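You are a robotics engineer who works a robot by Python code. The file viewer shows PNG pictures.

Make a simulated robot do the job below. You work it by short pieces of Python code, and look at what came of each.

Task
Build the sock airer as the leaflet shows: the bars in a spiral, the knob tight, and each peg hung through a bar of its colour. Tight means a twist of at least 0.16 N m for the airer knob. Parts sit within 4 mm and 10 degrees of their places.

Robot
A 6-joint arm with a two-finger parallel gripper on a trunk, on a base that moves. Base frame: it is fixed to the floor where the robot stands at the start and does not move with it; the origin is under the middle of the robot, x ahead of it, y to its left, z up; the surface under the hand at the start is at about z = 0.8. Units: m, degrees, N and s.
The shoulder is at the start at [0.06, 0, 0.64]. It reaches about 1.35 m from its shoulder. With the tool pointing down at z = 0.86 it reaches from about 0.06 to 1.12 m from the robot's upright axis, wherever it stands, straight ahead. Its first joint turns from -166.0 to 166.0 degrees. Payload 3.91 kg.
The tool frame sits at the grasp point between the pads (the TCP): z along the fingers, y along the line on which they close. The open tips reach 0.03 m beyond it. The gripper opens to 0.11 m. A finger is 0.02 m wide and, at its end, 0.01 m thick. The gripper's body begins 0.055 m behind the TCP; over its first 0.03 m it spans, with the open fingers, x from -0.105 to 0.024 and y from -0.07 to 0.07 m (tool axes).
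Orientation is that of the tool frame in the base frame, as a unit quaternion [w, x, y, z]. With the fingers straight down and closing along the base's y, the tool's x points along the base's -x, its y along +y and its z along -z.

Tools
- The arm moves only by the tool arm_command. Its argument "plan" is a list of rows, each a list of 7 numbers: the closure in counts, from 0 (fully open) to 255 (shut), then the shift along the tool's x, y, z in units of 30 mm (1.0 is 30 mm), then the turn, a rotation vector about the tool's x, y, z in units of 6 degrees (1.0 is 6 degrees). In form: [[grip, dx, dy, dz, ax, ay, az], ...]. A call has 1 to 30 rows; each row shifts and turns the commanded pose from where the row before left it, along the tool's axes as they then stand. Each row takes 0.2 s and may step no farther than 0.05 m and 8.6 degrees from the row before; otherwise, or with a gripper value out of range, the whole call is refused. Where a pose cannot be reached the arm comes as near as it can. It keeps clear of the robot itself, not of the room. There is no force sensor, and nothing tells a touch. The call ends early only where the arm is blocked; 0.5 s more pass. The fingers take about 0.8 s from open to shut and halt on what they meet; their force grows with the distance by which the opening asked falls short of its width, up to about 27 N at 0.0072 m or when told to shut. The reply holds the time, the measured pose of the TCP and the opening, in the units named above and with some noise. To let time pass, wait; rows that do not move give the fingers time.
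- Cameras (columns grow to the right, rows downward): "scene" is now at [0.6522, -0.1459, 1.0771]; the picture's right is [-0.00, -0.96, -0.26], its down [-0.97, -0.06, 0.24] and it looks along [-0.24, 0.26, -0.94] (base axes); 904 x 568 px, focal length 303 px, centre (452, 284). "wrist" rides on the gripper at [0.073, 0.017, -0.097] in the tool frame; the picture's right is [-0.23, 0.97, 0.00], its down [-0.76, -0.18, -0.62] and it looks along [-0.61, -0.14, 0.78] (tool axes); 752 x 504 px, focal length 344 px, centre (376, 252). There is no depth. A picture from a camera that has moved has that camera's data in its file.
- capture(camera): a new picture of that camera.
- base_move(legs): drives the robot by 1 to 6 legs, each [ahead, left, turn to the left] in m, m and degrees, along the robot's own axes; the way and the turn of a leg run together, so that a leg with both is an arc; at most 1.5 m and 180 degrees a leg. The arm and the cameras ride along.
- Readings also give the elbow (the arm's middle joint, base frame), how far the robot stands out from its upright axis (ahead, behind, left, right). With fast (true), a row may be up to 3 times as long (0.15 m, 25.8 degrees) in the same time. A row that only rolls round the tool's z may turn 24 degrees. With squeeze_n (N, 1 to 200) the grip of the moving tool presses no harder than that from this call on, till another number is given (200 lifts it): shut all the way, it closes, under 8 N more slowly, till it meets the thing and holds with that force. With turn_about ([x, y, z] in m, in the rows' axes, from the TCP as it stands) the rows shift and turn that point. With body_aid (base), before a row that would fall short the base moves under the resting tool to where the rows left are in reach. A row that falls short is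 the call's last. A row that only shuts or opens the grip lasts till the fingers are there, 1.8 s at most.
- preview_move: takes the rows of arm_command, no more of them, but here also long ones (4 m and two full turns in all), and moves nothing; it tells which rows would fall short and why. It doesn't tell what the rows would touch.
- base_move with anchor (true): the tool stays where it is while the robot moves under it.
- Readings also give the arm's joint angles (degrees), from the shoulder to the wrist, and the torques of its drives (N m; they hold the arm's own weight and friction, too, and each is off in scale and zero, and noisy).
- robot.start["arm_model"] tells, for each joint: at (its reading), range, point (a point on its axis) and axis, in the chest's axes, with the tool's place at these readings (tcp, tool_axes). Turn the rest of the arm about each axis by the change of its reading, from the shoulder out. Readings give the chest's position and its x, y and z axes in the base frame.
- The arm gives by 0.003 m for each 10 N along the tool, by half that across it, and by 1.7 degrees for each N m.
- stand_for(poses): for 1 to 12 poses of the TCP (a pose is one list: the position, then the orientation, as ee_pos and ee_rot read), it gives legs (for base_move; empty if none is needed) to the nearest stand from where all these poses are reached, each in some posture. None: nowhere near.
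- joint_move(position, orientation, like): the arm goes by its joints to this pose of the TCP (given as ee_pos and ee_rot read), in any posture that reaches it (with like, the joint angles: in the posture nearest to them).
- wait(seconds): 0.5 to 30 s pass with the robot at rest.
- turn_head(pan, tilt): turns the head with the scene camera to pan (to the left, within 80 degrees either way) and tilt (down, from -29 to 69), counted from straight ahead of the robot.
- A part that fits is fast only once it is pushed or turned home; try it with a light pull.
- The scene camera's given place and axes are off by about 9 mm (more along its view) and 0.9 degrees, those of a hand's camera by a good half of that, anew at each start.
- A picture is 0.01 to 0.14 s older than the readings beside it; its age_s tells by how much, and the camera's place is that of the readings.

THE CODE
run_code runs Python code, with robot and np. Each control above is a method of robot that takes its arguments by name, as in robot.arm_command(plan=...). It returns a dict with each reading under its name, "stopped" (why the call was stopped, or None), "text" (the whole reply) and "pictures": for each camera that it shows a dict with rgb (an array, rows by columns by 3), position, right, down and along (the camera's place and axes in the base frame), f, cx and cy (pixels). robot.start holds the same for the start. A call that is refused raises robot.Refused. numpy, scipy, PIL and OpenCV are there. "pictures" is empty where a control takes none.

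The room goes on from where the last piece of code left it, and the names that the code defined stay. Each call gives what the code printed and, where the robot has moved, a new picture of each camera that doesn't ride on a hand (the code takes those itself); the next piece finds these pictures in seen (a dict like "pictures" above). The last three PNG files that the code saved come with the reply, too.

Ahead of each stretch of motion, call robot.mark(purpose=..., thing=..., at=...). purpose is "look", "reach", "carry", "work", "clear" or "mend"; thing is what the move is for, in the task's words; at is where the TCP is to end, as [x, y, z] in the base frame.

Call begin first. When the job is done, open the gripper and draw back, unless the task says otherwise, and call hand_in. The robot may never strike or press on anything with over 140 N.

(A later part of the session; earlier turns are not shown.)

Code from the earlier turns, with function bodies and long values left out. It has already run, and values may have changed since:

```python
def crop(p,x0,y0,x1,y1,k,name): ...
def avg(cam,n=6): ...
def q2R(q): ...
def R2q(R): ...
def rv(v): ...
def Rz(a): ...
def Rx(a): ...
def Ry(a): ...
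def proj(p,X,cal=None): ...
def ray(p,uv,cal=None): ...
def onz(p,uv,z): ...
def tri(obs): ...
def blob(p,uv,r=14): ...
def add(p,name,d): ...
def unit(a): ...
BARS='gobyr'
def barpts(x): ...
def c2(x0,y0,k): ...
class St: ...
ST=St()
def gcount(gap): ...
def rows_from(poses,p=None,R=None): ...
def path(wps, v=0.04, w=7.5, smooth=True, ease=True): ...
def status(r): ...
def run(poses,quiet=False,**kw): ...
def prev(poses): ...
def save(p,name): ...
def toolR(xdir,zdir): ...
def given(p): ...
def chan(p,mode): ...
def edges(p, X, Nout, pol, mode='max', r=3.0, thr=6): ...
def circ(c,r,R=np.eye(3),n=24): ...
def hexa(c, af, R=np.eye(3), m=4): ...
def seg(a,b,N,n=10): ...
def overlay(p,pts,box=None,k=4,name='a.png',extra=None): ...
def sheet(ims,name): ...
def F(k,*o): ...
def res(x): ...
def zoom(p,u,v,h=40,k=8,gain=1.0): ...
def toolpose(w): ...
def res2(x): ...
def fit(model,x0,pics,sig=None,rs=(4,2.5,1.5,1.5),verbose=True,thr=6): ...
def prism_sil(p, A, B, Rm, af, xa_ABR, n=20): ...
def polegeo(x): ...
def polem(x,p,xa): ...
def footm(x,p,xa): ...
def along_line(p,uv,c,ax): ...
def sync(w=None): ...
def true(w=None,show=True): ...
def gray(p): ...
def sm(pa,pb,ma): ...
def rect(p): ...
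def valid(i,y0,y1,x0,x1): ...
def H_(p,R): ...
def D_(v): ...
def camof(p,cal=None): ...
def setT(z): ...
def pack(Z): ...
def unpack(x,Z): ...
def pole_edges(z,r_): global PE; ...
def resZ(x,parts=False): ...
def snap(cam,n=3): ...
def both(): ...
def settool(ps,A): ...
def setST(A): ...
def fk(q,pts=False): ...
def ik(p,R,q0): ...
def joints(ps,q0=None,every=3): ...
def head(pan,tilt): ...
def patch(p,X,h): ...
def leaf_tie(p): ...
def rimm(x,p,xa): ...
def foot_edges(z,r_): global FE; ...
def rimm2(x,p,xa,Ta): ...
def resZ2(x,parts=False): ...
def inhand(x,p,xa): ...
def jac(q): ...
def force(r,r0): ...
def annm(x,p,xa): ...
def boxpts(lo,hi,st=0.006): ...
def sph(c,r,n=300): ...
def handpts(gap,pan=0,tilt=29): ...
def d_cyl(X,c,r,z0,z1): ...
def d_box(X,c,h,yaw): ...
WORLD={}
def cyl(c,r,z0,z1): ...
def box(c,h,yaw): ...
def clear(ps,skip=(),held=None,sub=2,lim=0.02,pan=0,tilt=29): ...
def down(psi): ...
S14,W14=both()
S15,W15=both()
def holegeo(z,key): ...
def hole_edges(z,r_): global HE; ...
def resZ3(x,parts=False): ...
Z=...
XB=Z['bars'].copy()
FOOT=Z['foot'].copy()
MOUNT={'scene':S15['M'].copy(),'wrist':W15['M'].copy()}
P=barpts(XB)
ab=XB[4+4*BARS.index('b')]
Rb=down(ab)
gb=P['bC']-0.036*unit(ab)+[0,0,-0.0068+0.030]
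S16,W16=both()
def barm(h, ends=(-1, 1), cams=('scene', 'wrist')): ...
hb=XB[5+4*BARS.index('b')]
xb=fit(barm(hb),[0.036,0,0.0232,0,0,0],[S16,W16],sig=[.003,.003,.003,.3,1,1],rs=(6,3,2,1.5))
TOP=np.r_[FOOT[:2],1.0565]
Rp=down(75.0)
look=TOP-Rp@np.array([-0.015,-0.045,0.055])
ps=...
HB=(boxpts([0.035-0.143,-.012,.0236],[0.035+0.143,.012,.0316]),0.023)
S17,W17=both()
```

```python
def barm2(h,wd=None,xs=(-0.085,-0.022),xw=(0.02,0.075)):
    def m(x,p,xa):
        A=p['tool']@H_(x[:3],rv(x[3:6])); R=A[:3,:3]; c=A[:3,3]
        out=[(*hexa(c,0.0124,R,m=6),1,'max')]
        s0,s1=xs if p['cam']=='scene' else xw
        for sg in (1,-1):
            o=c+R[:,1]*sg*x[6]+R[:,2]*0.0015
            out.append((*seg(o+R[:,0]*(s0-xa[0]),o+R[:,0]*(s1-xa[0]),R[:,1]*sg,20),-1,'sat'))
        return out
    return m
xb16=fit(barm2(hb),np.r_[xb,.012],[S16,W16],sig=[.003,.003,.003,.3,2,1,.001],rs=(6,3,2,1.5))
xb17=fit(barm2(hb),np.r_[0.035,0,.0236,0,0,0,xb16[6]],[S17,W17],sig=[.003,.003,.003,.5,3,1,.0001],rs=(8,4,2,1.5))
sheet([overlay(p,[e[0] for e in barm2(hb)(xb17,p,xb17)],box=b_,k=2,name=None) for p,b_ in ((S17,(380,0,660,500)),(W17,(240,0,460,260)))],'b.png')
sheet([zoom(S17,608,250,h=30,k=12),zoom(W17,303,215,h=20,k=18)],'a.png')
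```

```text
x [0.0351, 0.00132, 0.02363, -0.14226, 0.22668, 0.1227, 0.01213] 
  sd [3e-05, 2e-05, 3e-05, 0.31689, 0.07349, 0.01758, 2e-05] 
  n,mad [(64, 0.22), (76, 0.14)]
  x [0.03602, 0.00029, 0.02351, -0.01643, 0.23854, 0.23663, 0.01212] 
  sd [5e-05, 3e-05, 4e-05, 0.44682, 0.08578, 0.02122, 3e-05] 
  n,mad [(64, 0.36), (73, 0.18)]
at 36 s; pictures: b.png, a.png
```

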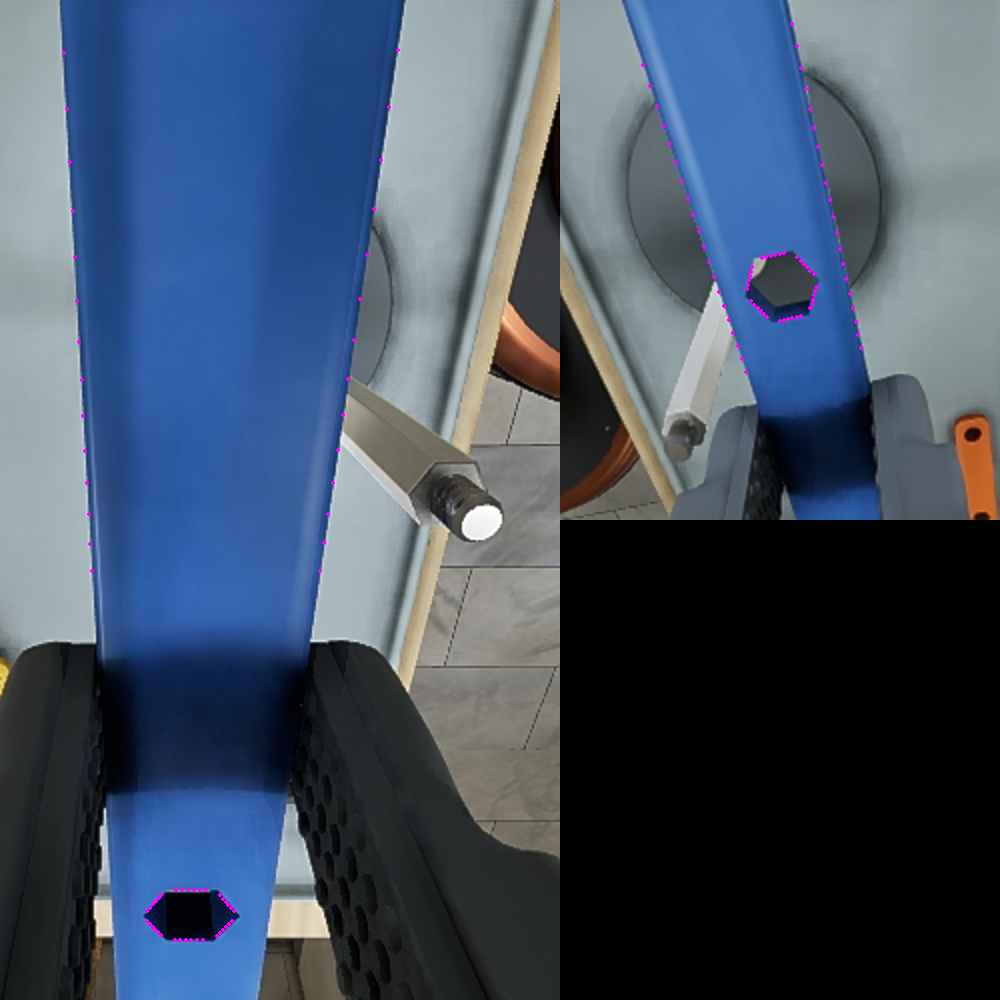

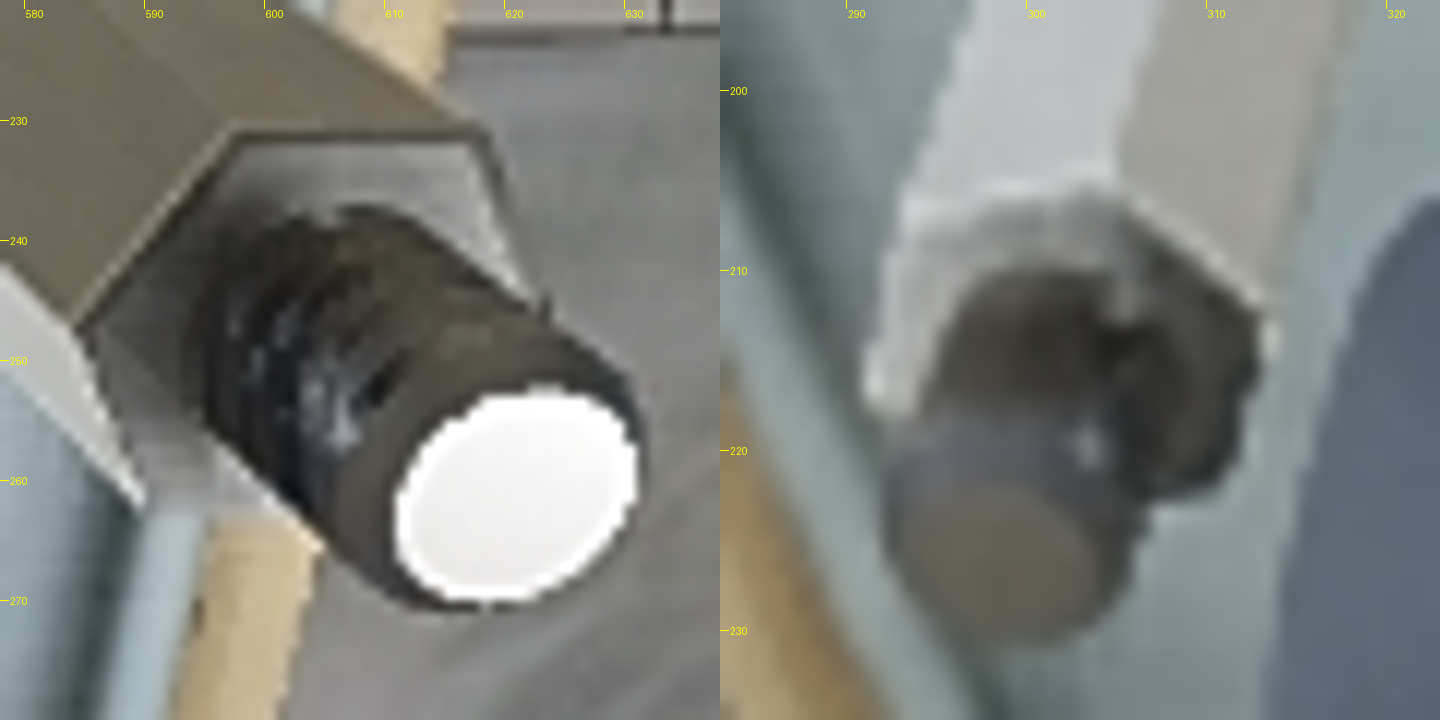

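```python
Xs,e=tri([(S17,np.array([621.0,261.2])),(W17,np.array([298.7,226.4]))]); print(Xs,e,'vs',TOP)
V=[tri([(S17,np.array(a)),(W17,np.array(b))]) for a,b in (((590,262.5),(304.8,205.8)),((584,247.5),(313.4,213.0)))]; print(V)
zh=np.mean([v[0][2] for v in V]); vv=np.array([onz(S17,a,zh) for a in ((597.5,231),(618.6,231.3),(584,247.5),(590,262.5))])-Xs
print(vv,np.degrees(np.arctan2(vv[:,1],vv[:,0]))%60,np.hypot(vv[:,0],vv[:,1]))
def vpole(x,p,xa):
    def geo(x):
        R=rv([x[2],x[3],0])@Rz(x[4]); return np.array([x[0],x[1],1.044]),R
    c,R=geo(x); c0,R0=geo(xa); s0,s1=(-0.06,-0.006) if p['cam']=='scene' else (-0.11,-0.01)
    return [(*e,0,'mean') for e in prism_sil(p,c+R[:,2]*s0,c+R[:,2]*s1,R,0.012,(c0+R0[:,2]*s0,c0+R0[:,2]*s1,R0),20)]
xv=fit(vpole,[Xs[0],Xs[1],0,0,15],[S17,W17],sig=[.002,.002,1,1,1],rs=(3,2,1.5),thr=3)
A=S17['tool']; print('stud in tool',A[:3,:3].T@(Xs-A[:3,3]), 'up in tool',A[:3,:3].T@[0,0,1])
xg=fit(lambda x,p,xa:rimm(np.r_[x[:2],FOOT[2:]],p,np.r_[xa[:2],FOOT[2:]]),FOOT[:2],[W17,S17],sig=[.005,.005],rs=(3,2,1.5))
```

```text
[0.5401 0.0134 1.0554] [np.float64(0.2), np.float64(0.1)] vs [0.5392 0.0141 1.0565]
[(array([0.5451, 0.018 , 1.0438]), [np.float64(0.6), np.float64(0.3)]), (array([0.5468, 0.0117, 1.0438]), [np.float64(0.6), np.float64(0.4)])]
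[[ 0.0022 -0.0067 -0.0116]
 [-0.0046 -0.0047 -0.0116]
 [ 0.0069 -0.0019 -0.0116]
 [ 0.0053  0.0045 -0.0116]] [48.1225 45.6411 44.9857 40.1981] [0.007  0.0066 0.0072 0.0069]
  x [0.5399, 0.01396, 0.18884, -0.17546, 11.34565] 
  sd [8e-05, 8e-05, 0.10021, 0.10185, 1.21758] 
  n,mad [(38, 0.08), (33, 0.16)]
stud in tool [-0.0139 -0.0456  0.0551] up in tool [-0.0016 -0.0012 -1.    ]
  x [0.53858, 0.01287] 
  sd [0.00012, 0.00019] 
  n,mad [(25, 0.08), (5, 1.02)]
at 36 s; pictures: none, as the robot has not moved
```

```python
setST(S17['tool'])
Rp=down(75.0)@rv(-xb17[3:6]*[0,1,1])
Rp=down(75.0+xb17[5])
tgt=Xs-Rp@np.array([xb17[0],xb17[1],0.0232])
r0=ST.last
r=run(path([(tgt+[0,0,0.021],Rp,255,0.025),(tgt+[0,0,0.010],Rp,255,0.01),(tgt,Rp,255,0.006)])); force(r,r0)
S18,W18=both()
sheet([zoom(S18,475,457,h=30,k=12),zoom(W18,351,143,h=24,k=15)],'a.png')
```

```text
ST shift mm [ 1.3 -1.7 -1.1] deg [-0.07  0.09  0.05]
t 37.4 pos [ 0.5301 -0.02    1.0793] err mm [-0.5  1.3  0.7] err deg [-0.07  0.09 -0.19] gap 0.0229 stop None
   q [2.5, -12.1, 0.0, 101.0, 0.0, 91.0, 102.5] tau [-0.59, -5.09, 0.59, -13.67, -0.07, -0.2, 0.13]
   push N [ 1.7 -0.4 -1.6] dtau [ 0.23  4.13 -0.36 -0.06 -0.06 -0.04]
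at 37 s; pictures: scene, a.png
```

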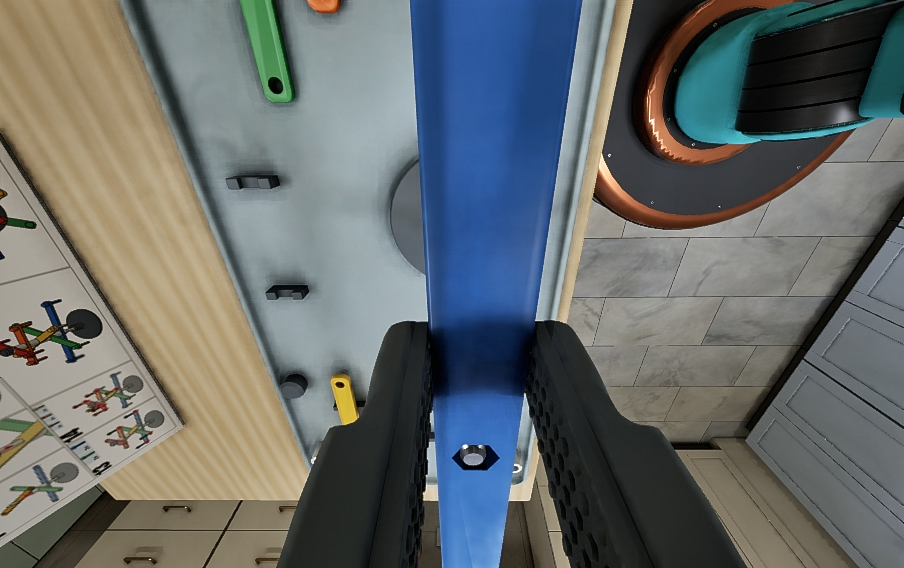

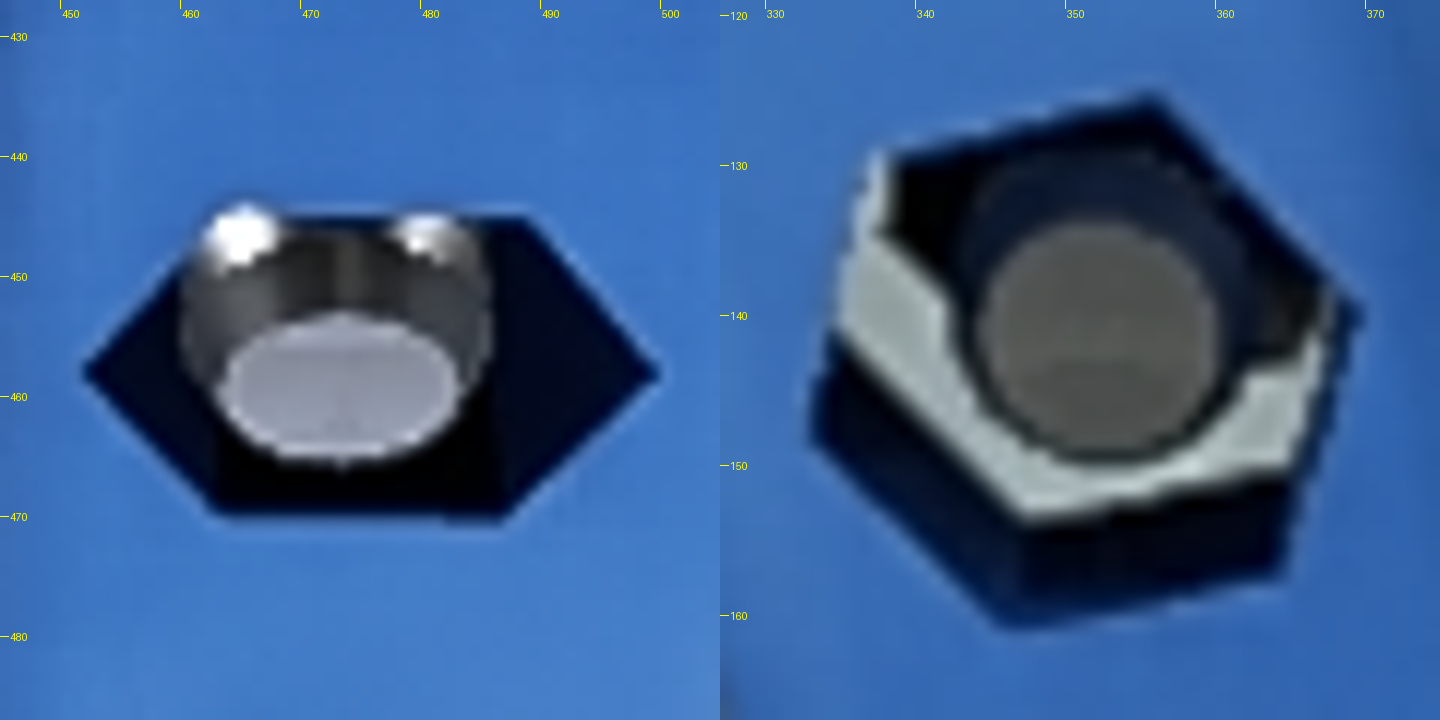

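```python
def tpt(p,x): A=p['tool']; return A[:3,3]+A[:3,:3]@np.asarray(x)
def tinv(p,X): A=p['tool']; return A[:3,:3].T@(np.asarray(X)-A[:3,3])
def hexm(x,p,xa): return [(*hexa(tpt(p,x[:3]),0.0124,p['tool'][:3,:3],m=6),1,'max')]
def discm(x,p,xa): return [(*circ(tpt(p,x[:3]),x[3],p['tool'][:3,:3],n=24),0,'mean')]
h=fit(hexm,xb17[:3],[S18,W18],sig=[.002]*3,rs=(3,1.5,1.5))
d0=tinv(S18,tri([(S18,np.array([473.4,459.3])),(W18,np.array([352.2,141.8]))])[0])
d=fit(discm,np.r_[d0,.003],[S18,W18],sig=[.002]*3+[.0005],rs=(1.5,1.5),thr=4)
print((d0-h)*1000,(d[:3]-h)*1000)
for p in (S18,W18): print(proj(p,tpt(p,h)),proj(p,tpt(p,d[:3])))
```

```text
x [0.03603, 0.00015, 0.02352] 
  sd [3e-05, 4e-05, 3e-05] 
  n,mad [(36, 0.17), (35, 0.28)]
  x [0.03661, 0.0008, 0.02339, 0.00307] 
  sd [5e-05, 4e-05, 4e-05, 3e-05] 
  n,mad [(24, 0.15), (21, 0.37)]
[0.668  0.7006 0.0096] [ 0.5818  0.6536 -0.1294]
[475.4155 457.9357] [473.2104 459.5223]
[350.5798 143.9857] [351.8234 142.2567]
at 37 s; pictures: none, as the robot has not moved
```

```python
def stud(S,W,h0,d0,name='a.png'):
    h=fit(hexm,h0,[S,W],sig=[.002]*3,rs=(3,1.5,1.5),verbose=False)
    best=None
    for dx in (-.0008,0,.0008):
      for dy in (-.0008,0,.0008):
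        for dz in (-.0008,0,.0008):
            x=np.r_[np.array(d0)+[dx,dy,dz],.00307]; sc=0
            for p in (S,W):
                X,T,N,pol,mode=discm(x,p,x)[0]; m,n,ok,g=edges(p,(X,T),N,pol,mode,1.0,3); sc+=np.sqrt(np.clip(g,0,40))[ok].sum()
            if best is None or sc>best[0]: best=(sc,x)
    d=fit(discm,best[1],[S,W],sig=[.002]*3+[.00003],rs=(1.5,1.5,1.2),thr=3)
    print('hole',h,'stud-hole mm',((d[:3]-h)*1000).round(2))
    ims=[]
    for p in (S,W):
        u,v=proj(p,tpt(p,h)); hh=32 if p is S else 26
        ims.append(overlay(p,[hexm(h,p,h)[0][0],discm(d,p,d)[0][0]],box=(int(u-hh),int(v-hh),int(u+hh),int(v+hh)),k=300/hh,name=None))
    sheet(ims,name); return h,d[:3]
def tmove(v): return ST.p+ST.R@np.array(v)
r0=ST.last
r=run([(tmove([.0006,.00067,.002]),ST.R,255)]); force(r,r0)
S19,W19=both(); h,d=stud(S19,W19,h,h+[0,0,-.0021])
```

```text
t 38.0 pos [ 0.5306 -0.0184  1.0779] err mm [-0.8  2.5  1.3] err deg [-0.07  0.09 -0.19] gap 0.0229 stop None
   q [2.4, -12.0, 0.0, 101.1, 0.0, 90.7, 102.6] tau [-1.21, -5.08, -0.24, -13.46, -0.14, -0.21, 0.21]
   push N [-0.   0.1 -0.3] dtau [-0.62  0.01  0.21 -0.07 -0.01  0.08]
  x [0.03577, 9e-05, 0.02119, 0.00305] 
  sd [4e-05, 4e-05, 4e-05, 3e-05] 
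  n,mad [(19, 0.48), (24, 0.12)]
hole [0.036  0.0001 0.0235] stud-hole mm [-0.26 -0.04 -2.32]
at 38 s; pictures: scene, a.png
```

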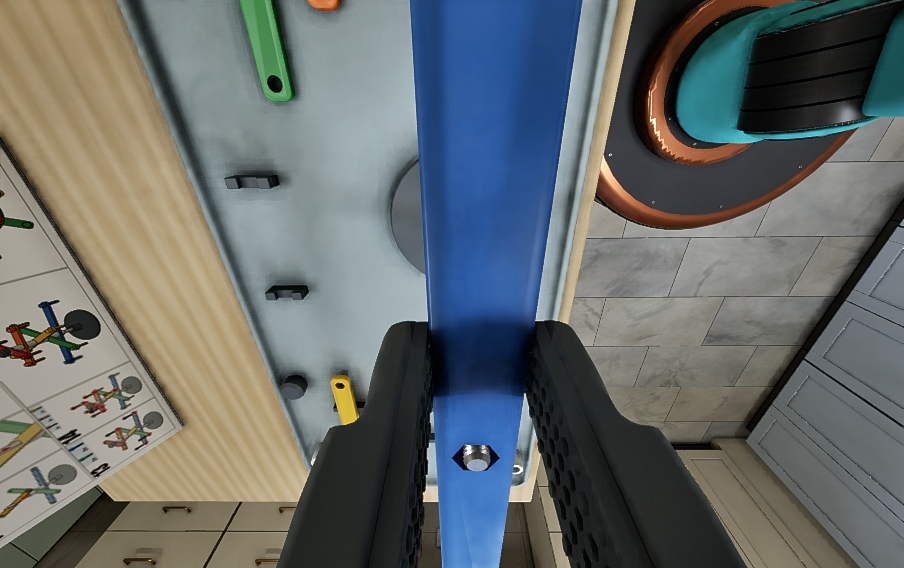

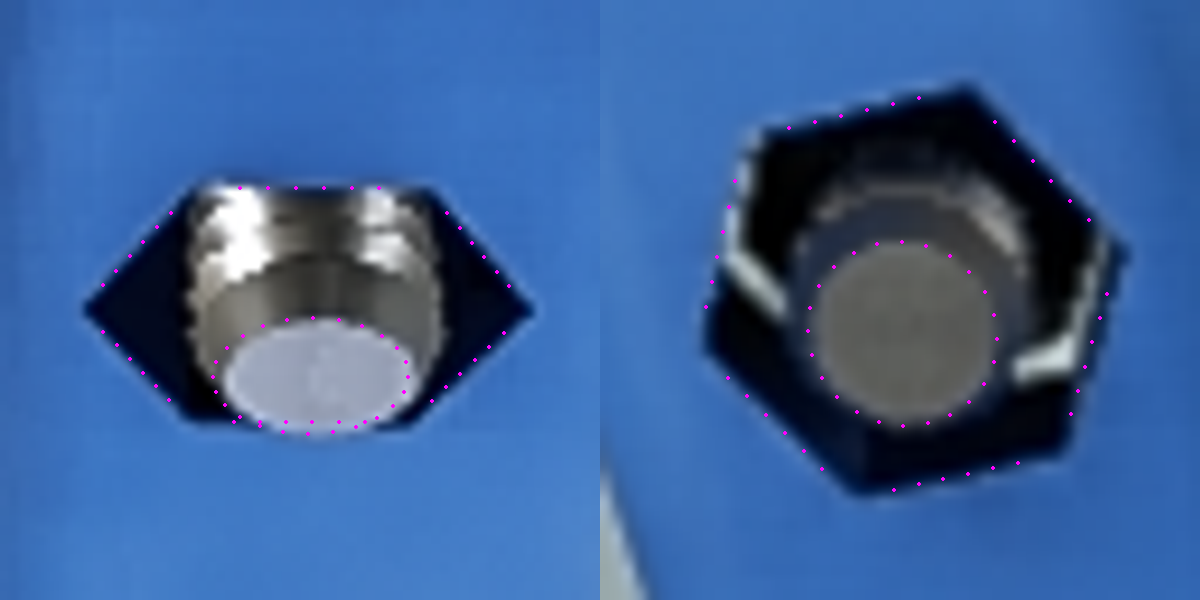

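```python
r0=ST.last
r=run([(tmove([-.00015,-.00005,z_]),ST.R,255) for z_ in (.0015,.003,.0045)]); force(r,r0)
S20,W20=both(); h,d=stud(S20,W20,h,d+[0,0,-.0045])
```

```text
t 39.0 pos [ 0.5307 -0.0196  1.0729] err mm [-0.6  1.4  0.8] err deg [ 0.    0.   -0.19] gap 0.0229 stop None
   q [2.5, -12.0, 0.0, 101.6, 0.1, 90.3, 102.5] tau [0.57, -4.99, 0.24, -13.97, -0.11, -0.26, 0.16]
   push N [ 0.3 -0.8  0.7] dtau [ 1.78  0.09 -0.51  0.03 -0.05 -0.05]
  x [0.03609, -0.00016, 0.01684, 0.00303] 
  sd [5e-05, 4e-05, 3e-05, 3e-05] 
  n,mad [(24, 0.13), (18, 0.26)]
hole [0.036  0.0002 0.0235] stud-hole mm [ 0.07 -0.33 -6.67]
at 39 s; pictures: scene, a.png
```

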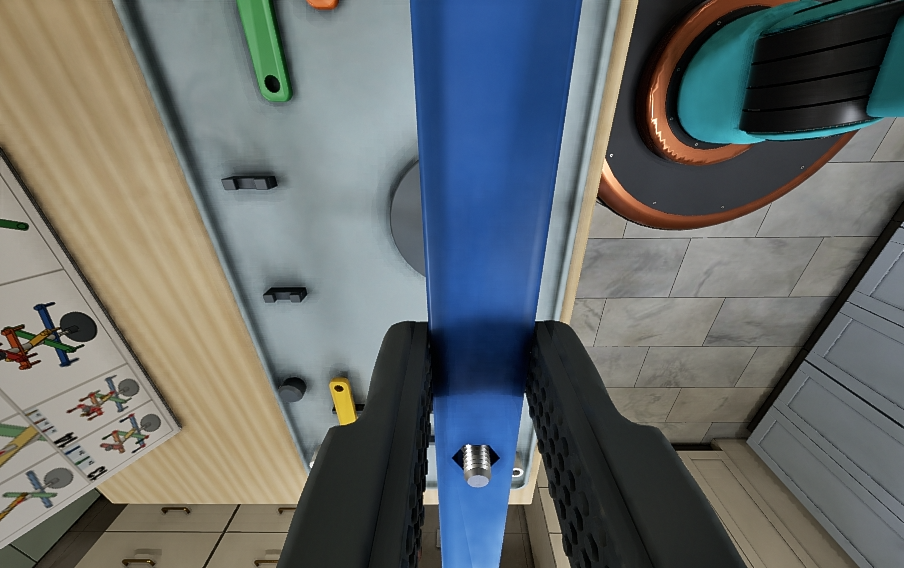

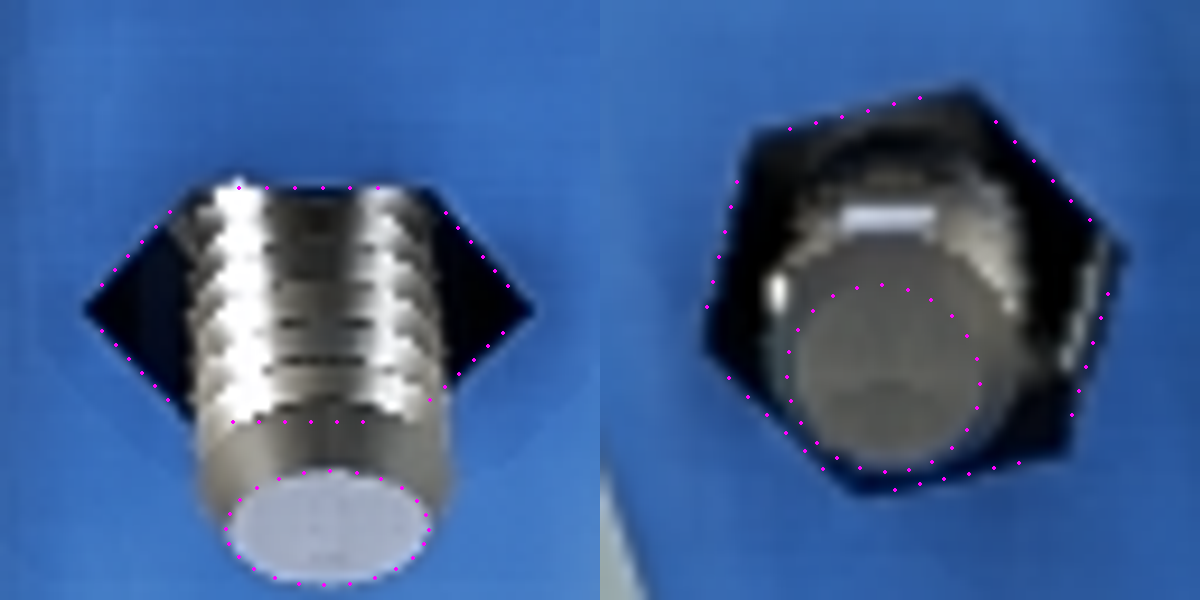

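```python
r0=ST.last
p_=tmove([0,-.0002,0]); r=run(path([(p_+[0,0,-0.06],ST.R,255,0.012)])); force(r,r0)
S21,W21=both(); save(W21,'a.png')
```

```text
t 40.8 pos [ 0.53   -0.019   1.0128] err mm [-1.1  2.   0.7] err deg [-0.07  0.09 -0.19] gap 0.0229 stop None
   q [2.4, -12.3, 0.0, 108.1, 0.0, 84.0, 102.6] tau [-0.94, -5.37, 0.04, -12.95, 0.17, -0.01, 0.11]
   push N [-1.3  1.9 -1.1] dtau [-1.51 -0.38  1.02  0.28  0.25 -0.05]
at 41 s; pictures: scene, a.png
```

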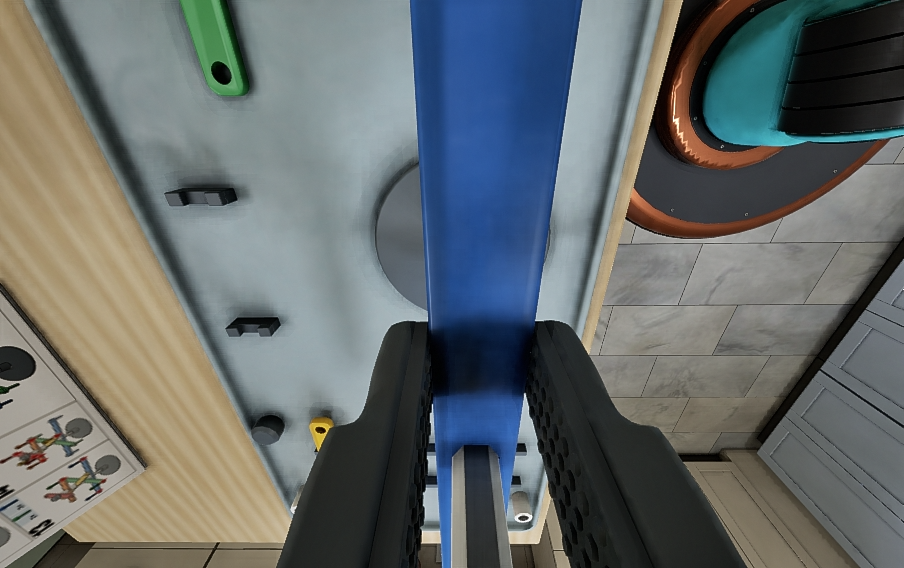

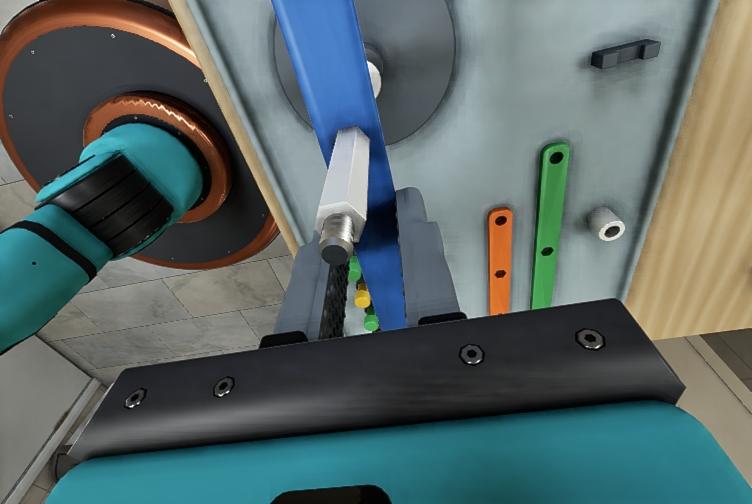

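```python
r0=ST.last
r=run(path([(ST.p+[0,0,-0.034],ST.R,255,0.012)])); f=force(r,r0)
S22,W22=both(); save(W22,'a.png')
if abs(f[2])<5:
    robot.mark(purpose='clear',thing='blue bar',at=list(ST.p))
    r=run([(ST.p,ST.R,gcount(0.04))]); S23,W23=both(); save(W23,'b.png')
```

```text
t 42.2 pos [ 0.5305 -0.0197  0.9787] err mm [-0.6  1.3  0.6] err deg [-0.07  0.09 -0.19] gap 0.0229 stop None
   q [2.4, -12.1, 0.0, 111.5, 0.0, 80.4, 102.6] tau [-0.3, -4.7, -0.69, -13.29, 0.27, -0.16, 0.18]
   push N [ 0.9 -0.  -0. ] dtau [ 0.64  0.67 -0.34  0.1  -0.15  0.07]
t 42.7 pos [ 0.5306 -0.0195  0.9785] err mm [-0.5  1.5  0.4] err deg [-0.07  0.09  0.22] gap 0.0402 stop None
   q [2.4, -12.1, 0.0, 111.5, 0.0, 80.5, 102.1] tau [-0.72, -4.53, -0.23, -13.4, -0.04, -0.07, 0.07]
at 43 s; pictures: scene, a.png, b.png
```

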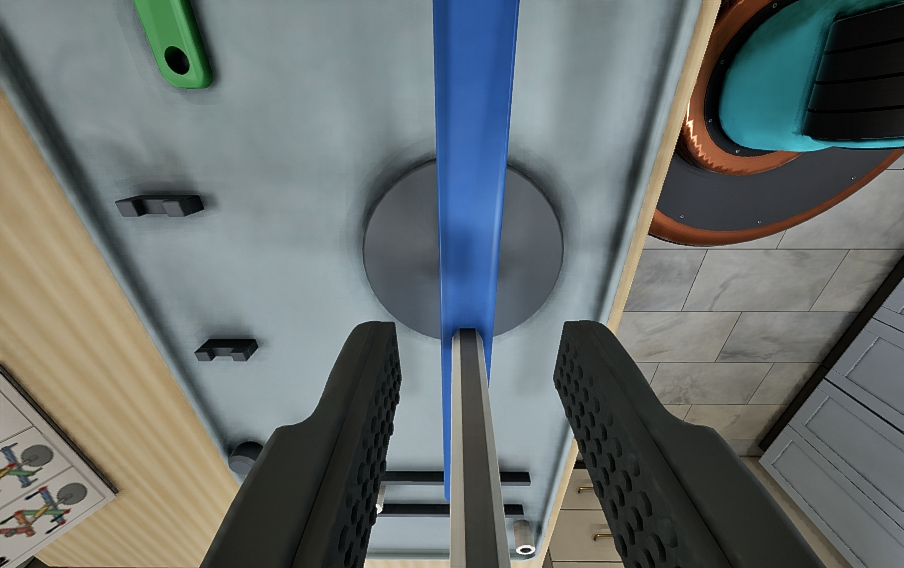

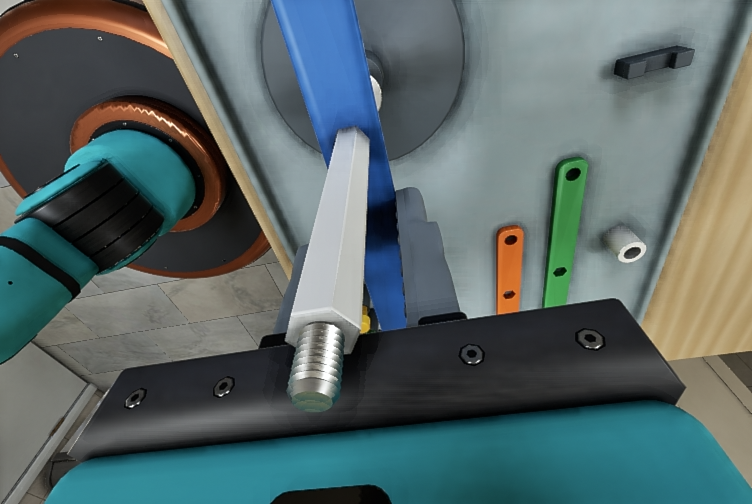

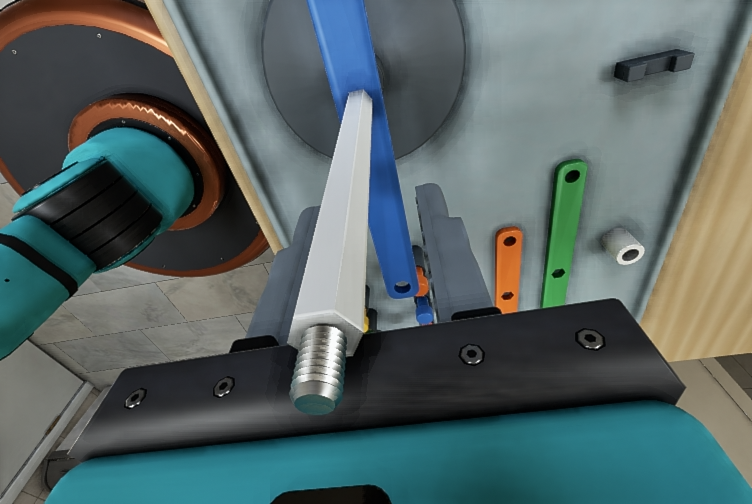

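```python
def barw(h,keys_):
    def m(x,p,xa):
        R=Rz(x[3])@Ry(x[4]); c=x[:3]; out=[]
        for e in keys_.get(p['cam'],()): out.append((*circ(c+R[:,0]*h*e,0.0058,R,n=24),1,'sat'))
        for sg in (1,-1):
            o=c+R[:,1]*sg*0.0121-R[:,2]*0.0015
            out.append((*seg(o-R[:,0]*(h-.01),o+R[:,0]*(h-.01),R[:,1]*sg,50),-1,'sat'))
        return out
    return m
x=fit(barw(hb,{'wrist':(-1,)}),[Xs[0],Xs[1],0.900,75,0],[S23,W23],sig=[.002,.002,.01,2,1],rs=(5,3,2,1.5))
print(tri([(S23,np.array([467.5,328.5])),(W23,np.array([358.5,91]))]))
WORLD['barb']=box([FOOT[0],FOOT[1],0.896],[.143,.012,.004],75)
# the mean of the last readings gives the hand's place
ST.p=ST.p+np.array([-0.0007,0.0016,0.0007])
SPC=Z['sp'].copy(); ZS=0.8341
def sp_grasp(i,psi): return np.r_[SPC[i],ZS+0.021],down(psi)
g,Rs=sp_grasp(0,75)
ps=path([(ST.p+[0,0,0.022]-0.004*unit(75),ST.R,ST.g,0.02),(ST.p+[0.045,-0.075,0.02],Rs,gcount(.04)),(g+[-0.01,0.015,0.075],Rs,gcount(.04)),(g+[0,0,0.035],Rs,gcount(.04),0.025)])
clear(ps,lim=0.025)
```

```text
x [0.54001, 0.01401, 0.89922, 74.92963, 0.36401] 
  sd [0.0001, 0.00035, 0.00019, 0.01762, 0.19156] 
  n,mad [(79, 0.12), (79, 0.19)]
(array([0.5406, 0.0176, 0.8876]), [np.float64(0.7), np.float64(0.7)])
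clear 11 rows {('fing', 'pole'): (0.0246, 0), ('body', 'pole'): (0.0046, 0), ('wcam', 'pole'): (0.0146, 0)}
at 43 s; pictures: none, as the robot has not moved
```

```python
robot.mark(purpose='reach',thing='spacer',at=list(g))
r=run(ps)
S24,W24=both()
def annt(x,p,xa):
    R=p['tool'][:3,:3]; c=tpt(p,x[:3])
    return [(*circ(c,0.0072,R,n=28),1,'mean'),(*circ(c,0.01195,R,n=28),-1,'mean')]
def show(model,x,pics,name='a.png',size=600):
    ims=[]
    for p in pics:
        uv=np.concatenate([proj(p,e[0]) for e in model(x,p,x)]); H,W=p['rgb'].shape[:2]
        uv=uv[(uv[:,0]>0)&(uv[:,0]<W)&(uv[:,1]>0)&(uv[:,1]<H)]
        if not len(uv): continue
        lo=uv.min(0)-18; hi=uv.max(0)+18; b=(int(max(lo[0],0)),int(max(lo[1],0)),int(min(hi[0],W)),int(min(hi[1],H)))
        ims.append(overlay(p,[e[0] for e in model(x,p,x)],box=b,k=size/max(b[2]-b[0],b[3]-b[1]),name=None))
    sheet(ims,name)
xs=fit(annt,[0,0,0.056],[S24,W24],sig=[.004]*3,rs=(8,4,2,1.5)); show(annt,xs,[S24,W24])
```

```text
t 46.0 pos [ 0.687  -0.2314  0.8875] err mm [ 0.5 -0.6 -2.6] err deg [ 0.18  0.14 -0.11] gap 0.0402 stop None
   q [20.3, 8.1, 0.0, 99.8, 0.1, 72.0, 84.7] tau [-0.94, -19.66, -0.08, -13.58, -0.02, 0.03, 0.14]
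  x [0.0, 0.0, 0.056] 
  sd [0.004, 0.004, 0.004] 
  n,mad [(0, None), (0, None)]
at 46 s; pictures: scene, a.png
```

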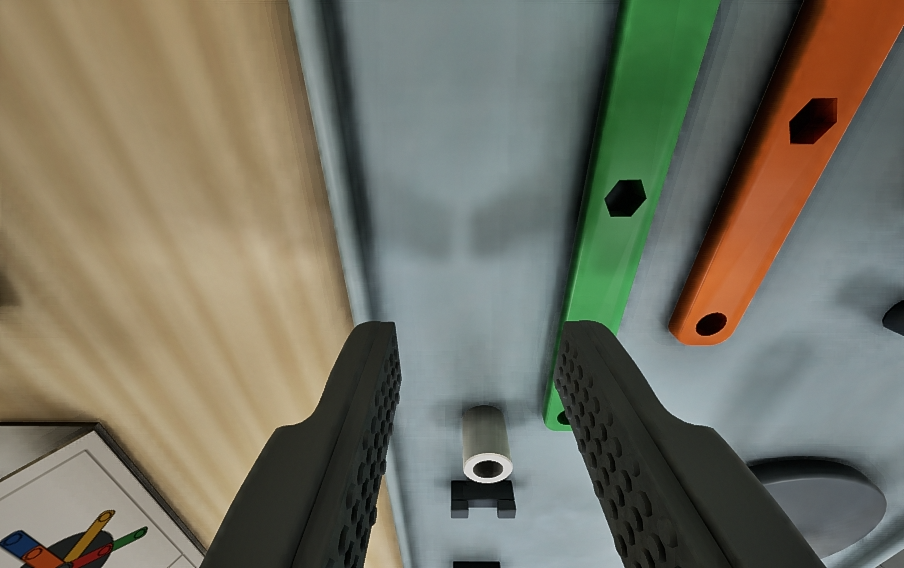

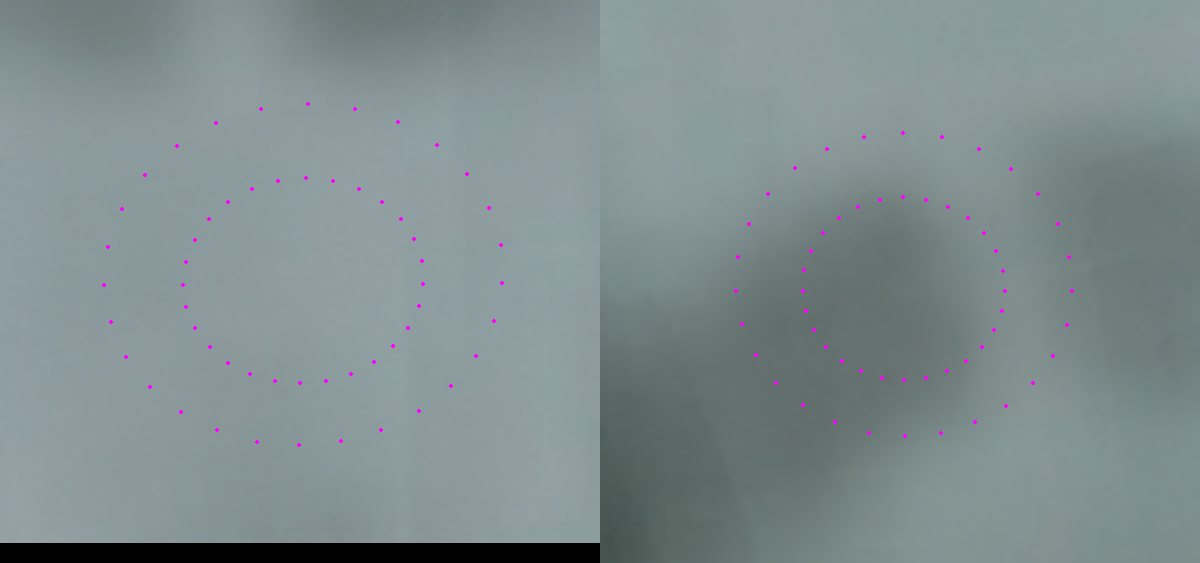

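```python
for p,uv in ((W17,(529,225)),(W21,(611,231)),(W23,(629,253)),(S24,(488,468))): print(p['id'],onz(p,blob(p,uv)[0],ZS))
P=barpts(XB)
for k in ('gC','oC','oL'): print(k,onz(S24,blob(S24,proj(S24,P[k]),26)[0],XB[0]),P[k])
print('cradle',onz(S24,(460,512),.823),onz(S24,(507,512),.823))
save(W24,'a.png')
print(r['text'])
```

```text
28 [ 0.6857 -0.2312  0.8341]
36 [ 0.6856 -0.2293  0.8341]
40 [ 0.6863 -0.2305  0.8341]
41 [ 0.7024 -0.138   0.8341]
gC [ 0.6289 -0.2455  0.8139] [ 0.628  -0.2464  0.8139]
oC [ 0.5738 -0.2544  0.8139] [ 0.5726 -0.2552  0.8139]
oL [ 0.5945 -0.1812  0.8139] [ 0.5933 -0.1819  0.8139]
cradle [ 0.7319 -0.0793  0.823 ] [ 0.7041 -0.0719  0.823 ]
time_s: 46.0
ee_pos: [0.687, -0.2314, 0.8875]
ee_rot: [-0.002, 0.794, 0.608, 0.0]
finger_gap: 0.0402
joint angles: [20.3, 8.1, 0.0, 99.8, 0.1, 72.0, 84.7]
joint torques: [-0.94, -19.66, -0.08, -13.58, -0.02, 0.03, 0.14]
elbow: [0.1807, -0.045, 1.2192]
joints allow a turn about the tool's z of: [80.0, -250.0]
robot x, y, heading: [0.0012, 0.0036, -0.1]
stands out: [0.749, 0.305, 0.305, 0.346]
chest position: [0.0618, -0.0012, 0.6393]
chest axes: [[1.0, 0.0, -0.0035], [0.0, 1.0, 0.001], [0.0035, -0.001, 1.0]]
head pan, tilt: [0.0, 29.0]
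at 46 s; pictures: a.png
```

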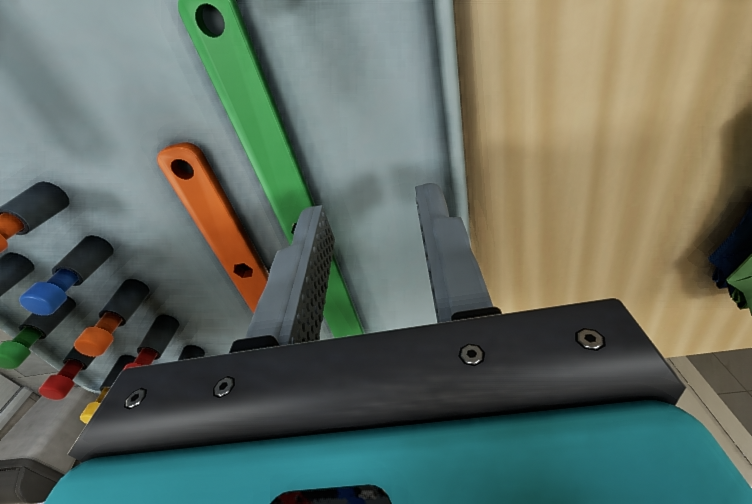

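```python
ST.p=ST.p+np.array([-0.0003,-0.0012,-0.001])
SPC[0]=[0.7014,-0.1389]; WORLD['s0']=cyl(SPC[0],.012,.8,ZS)
WORLD['cradle']=box([.718,-.075,.8145],[.005,.02,.0085],75)
g,Rs=sp_grasp(0,75)
robot.mark(purpose='reach',thing='spacer',at=list(g))
ps=path([(g+[0,0,0.024]-0.012*unit(75),Rs,ST.g),(g+[0,0,0.02],Rs,ST.g,0.02)]); clear(ps)
r=run(ps)
S25,W25=both()
xs=fit(annt,[0,0,0.041],[S25,W25],sig=[.004]*3,rs=(8,4,2,1.5)); show(annt,xs,[S25,W25])
```

```text
clear 4 rows {('fing', 's0'): (0.0137, 3)}
t 47.3 pos [ 0.701  -0.1384  0.8754] err mm [-0.4  0.5  0.3] err deg [ 0.27  0.21 -0.11] gap 0.0402 stop None
   q [12.2, 7.4, 0.0, 102.1, 0.2, 70.5, 92.7] tau [0.63, -18.25, 0.01, -13.81, -0.02, -0.06, 0.14]
  x [0.00059, 0.00037, 0.0414] 
  sd [4e-05, 3e-05, 7e-05] 
  n,mad [(39, 0.3), (38, 0.24)]
at 47 s; pictures: scene, a.png
```

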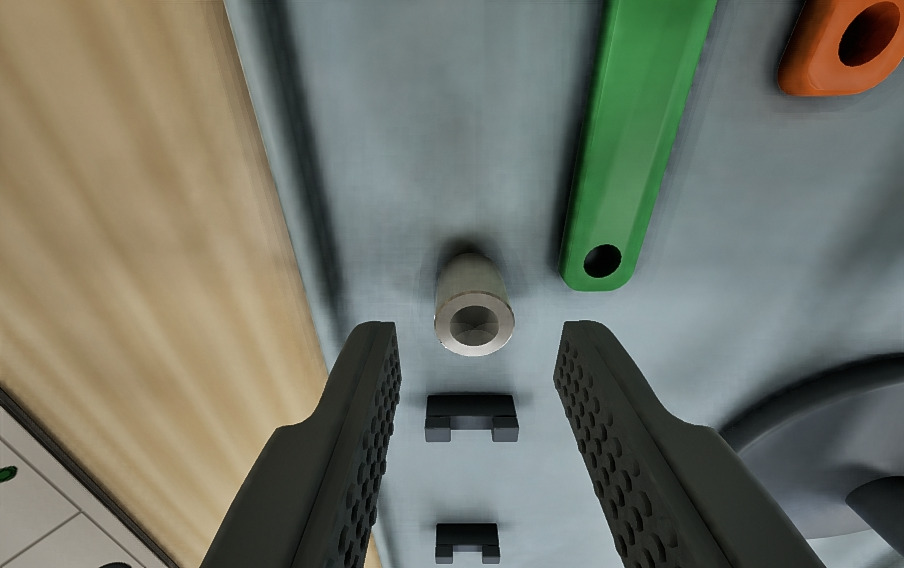

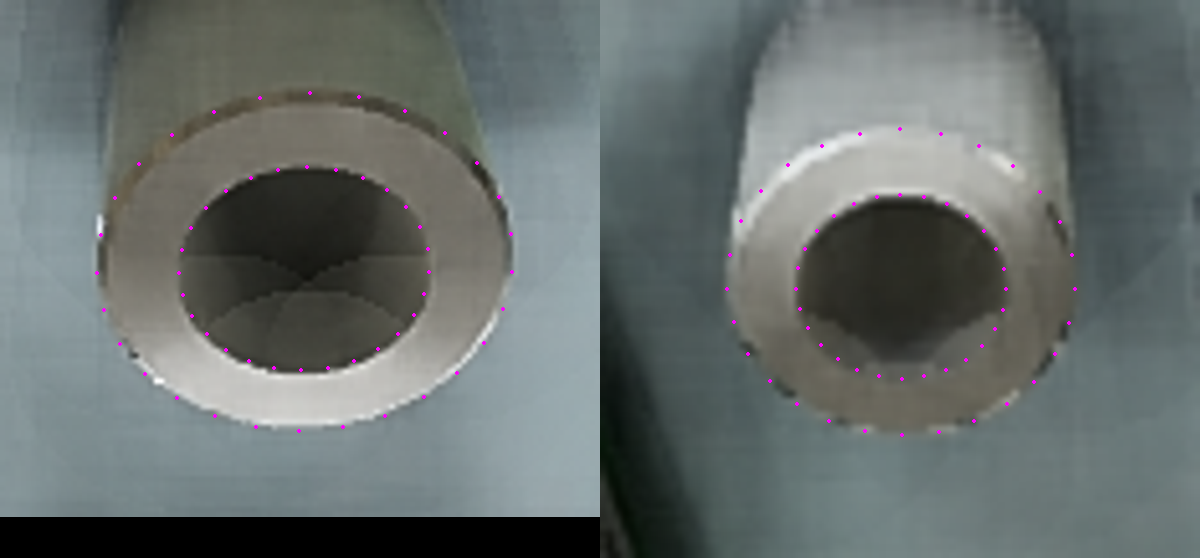

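```python
r=run(path([(tmove(xs-[0,0,0.021]),ST.R,ST.g,0.01)]),quiet=True)
r=run([(ST.p,ST.R,255)])
TOP=np.array([0.5398,0.0140,1.0556])
HS=(boxpts([-.012,-.012,.021],[.012,.012,.049]),0.023)
tg=TOP+[0,0,0.076]
robot.mark(purpose='carry',thing='spacer',at=list(TOP+[0,0,-0.05]))
ps=path([(ST.p+[0,0,0.03],ST.R,255,0.02),(np.r_[ST.p[:2]*.45+tg[:2]*.55,1.105],ST.R,255),(np.r_[ST.p[:2]*.15+tg[:2]*.85,tg[2]],ST.R,255),(tg,ST.R,255,0.025)])
clear(ps,skip=('s0',),held=HS,lim=0.025)
r=run(ps)
S26,W26=both()
xs=fit(annt,[0,0,0.021],[S26,W26],sig=[.004]*3,rs=(6,3,2,1.5))
sheet([zoom(S26,472,320,h=100,k=3.5.__int__()),zoom(W26,372,205,h=60,k=5)],'a.png')
```

```text
t 49.3 pos [ 0.7029 -0.1369  0.8558] err mm [1.  1.5 1.1] err deg [ 0.32 -0.04 -0.11] gap 0.0225 stop None
   q [12.2, 7.9, 0.0, 103.6, 0.4, 68.5, 92.7] tau [0.49, -19.17, -0.62, -11.81, -0.08, -0.11, 0.13]
clear 13 rows {('fing', 'tray'): (0.023, 0), ('fing', 'barg'): (0.0172, 0), ('held', 'tray'): (0.004, 0), ('held', 'barg'): (0.0184, 0)}
t 52.8 pos [0.54   0.0155 1.1336] err mm [0.2 1.5 2. ] err deg [ 0.32 -0.04 -0.11] gap 0.0225 stop None
   q [-1.7, -10.3, 0.0, 93.8, 0.3, 96.5, 106.8] tau [0.08, -6.44, -0.88, -13.05, -0.13, -0.06, 0.1]
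  x [2e-05, 0.00015, 0.02126] 
  sd [4e-05, 3e-05, 5e-05] 
  n,mad [(29, 0.35), (33, 0.33)]
at 53 s; pictures: scene, a.png
```

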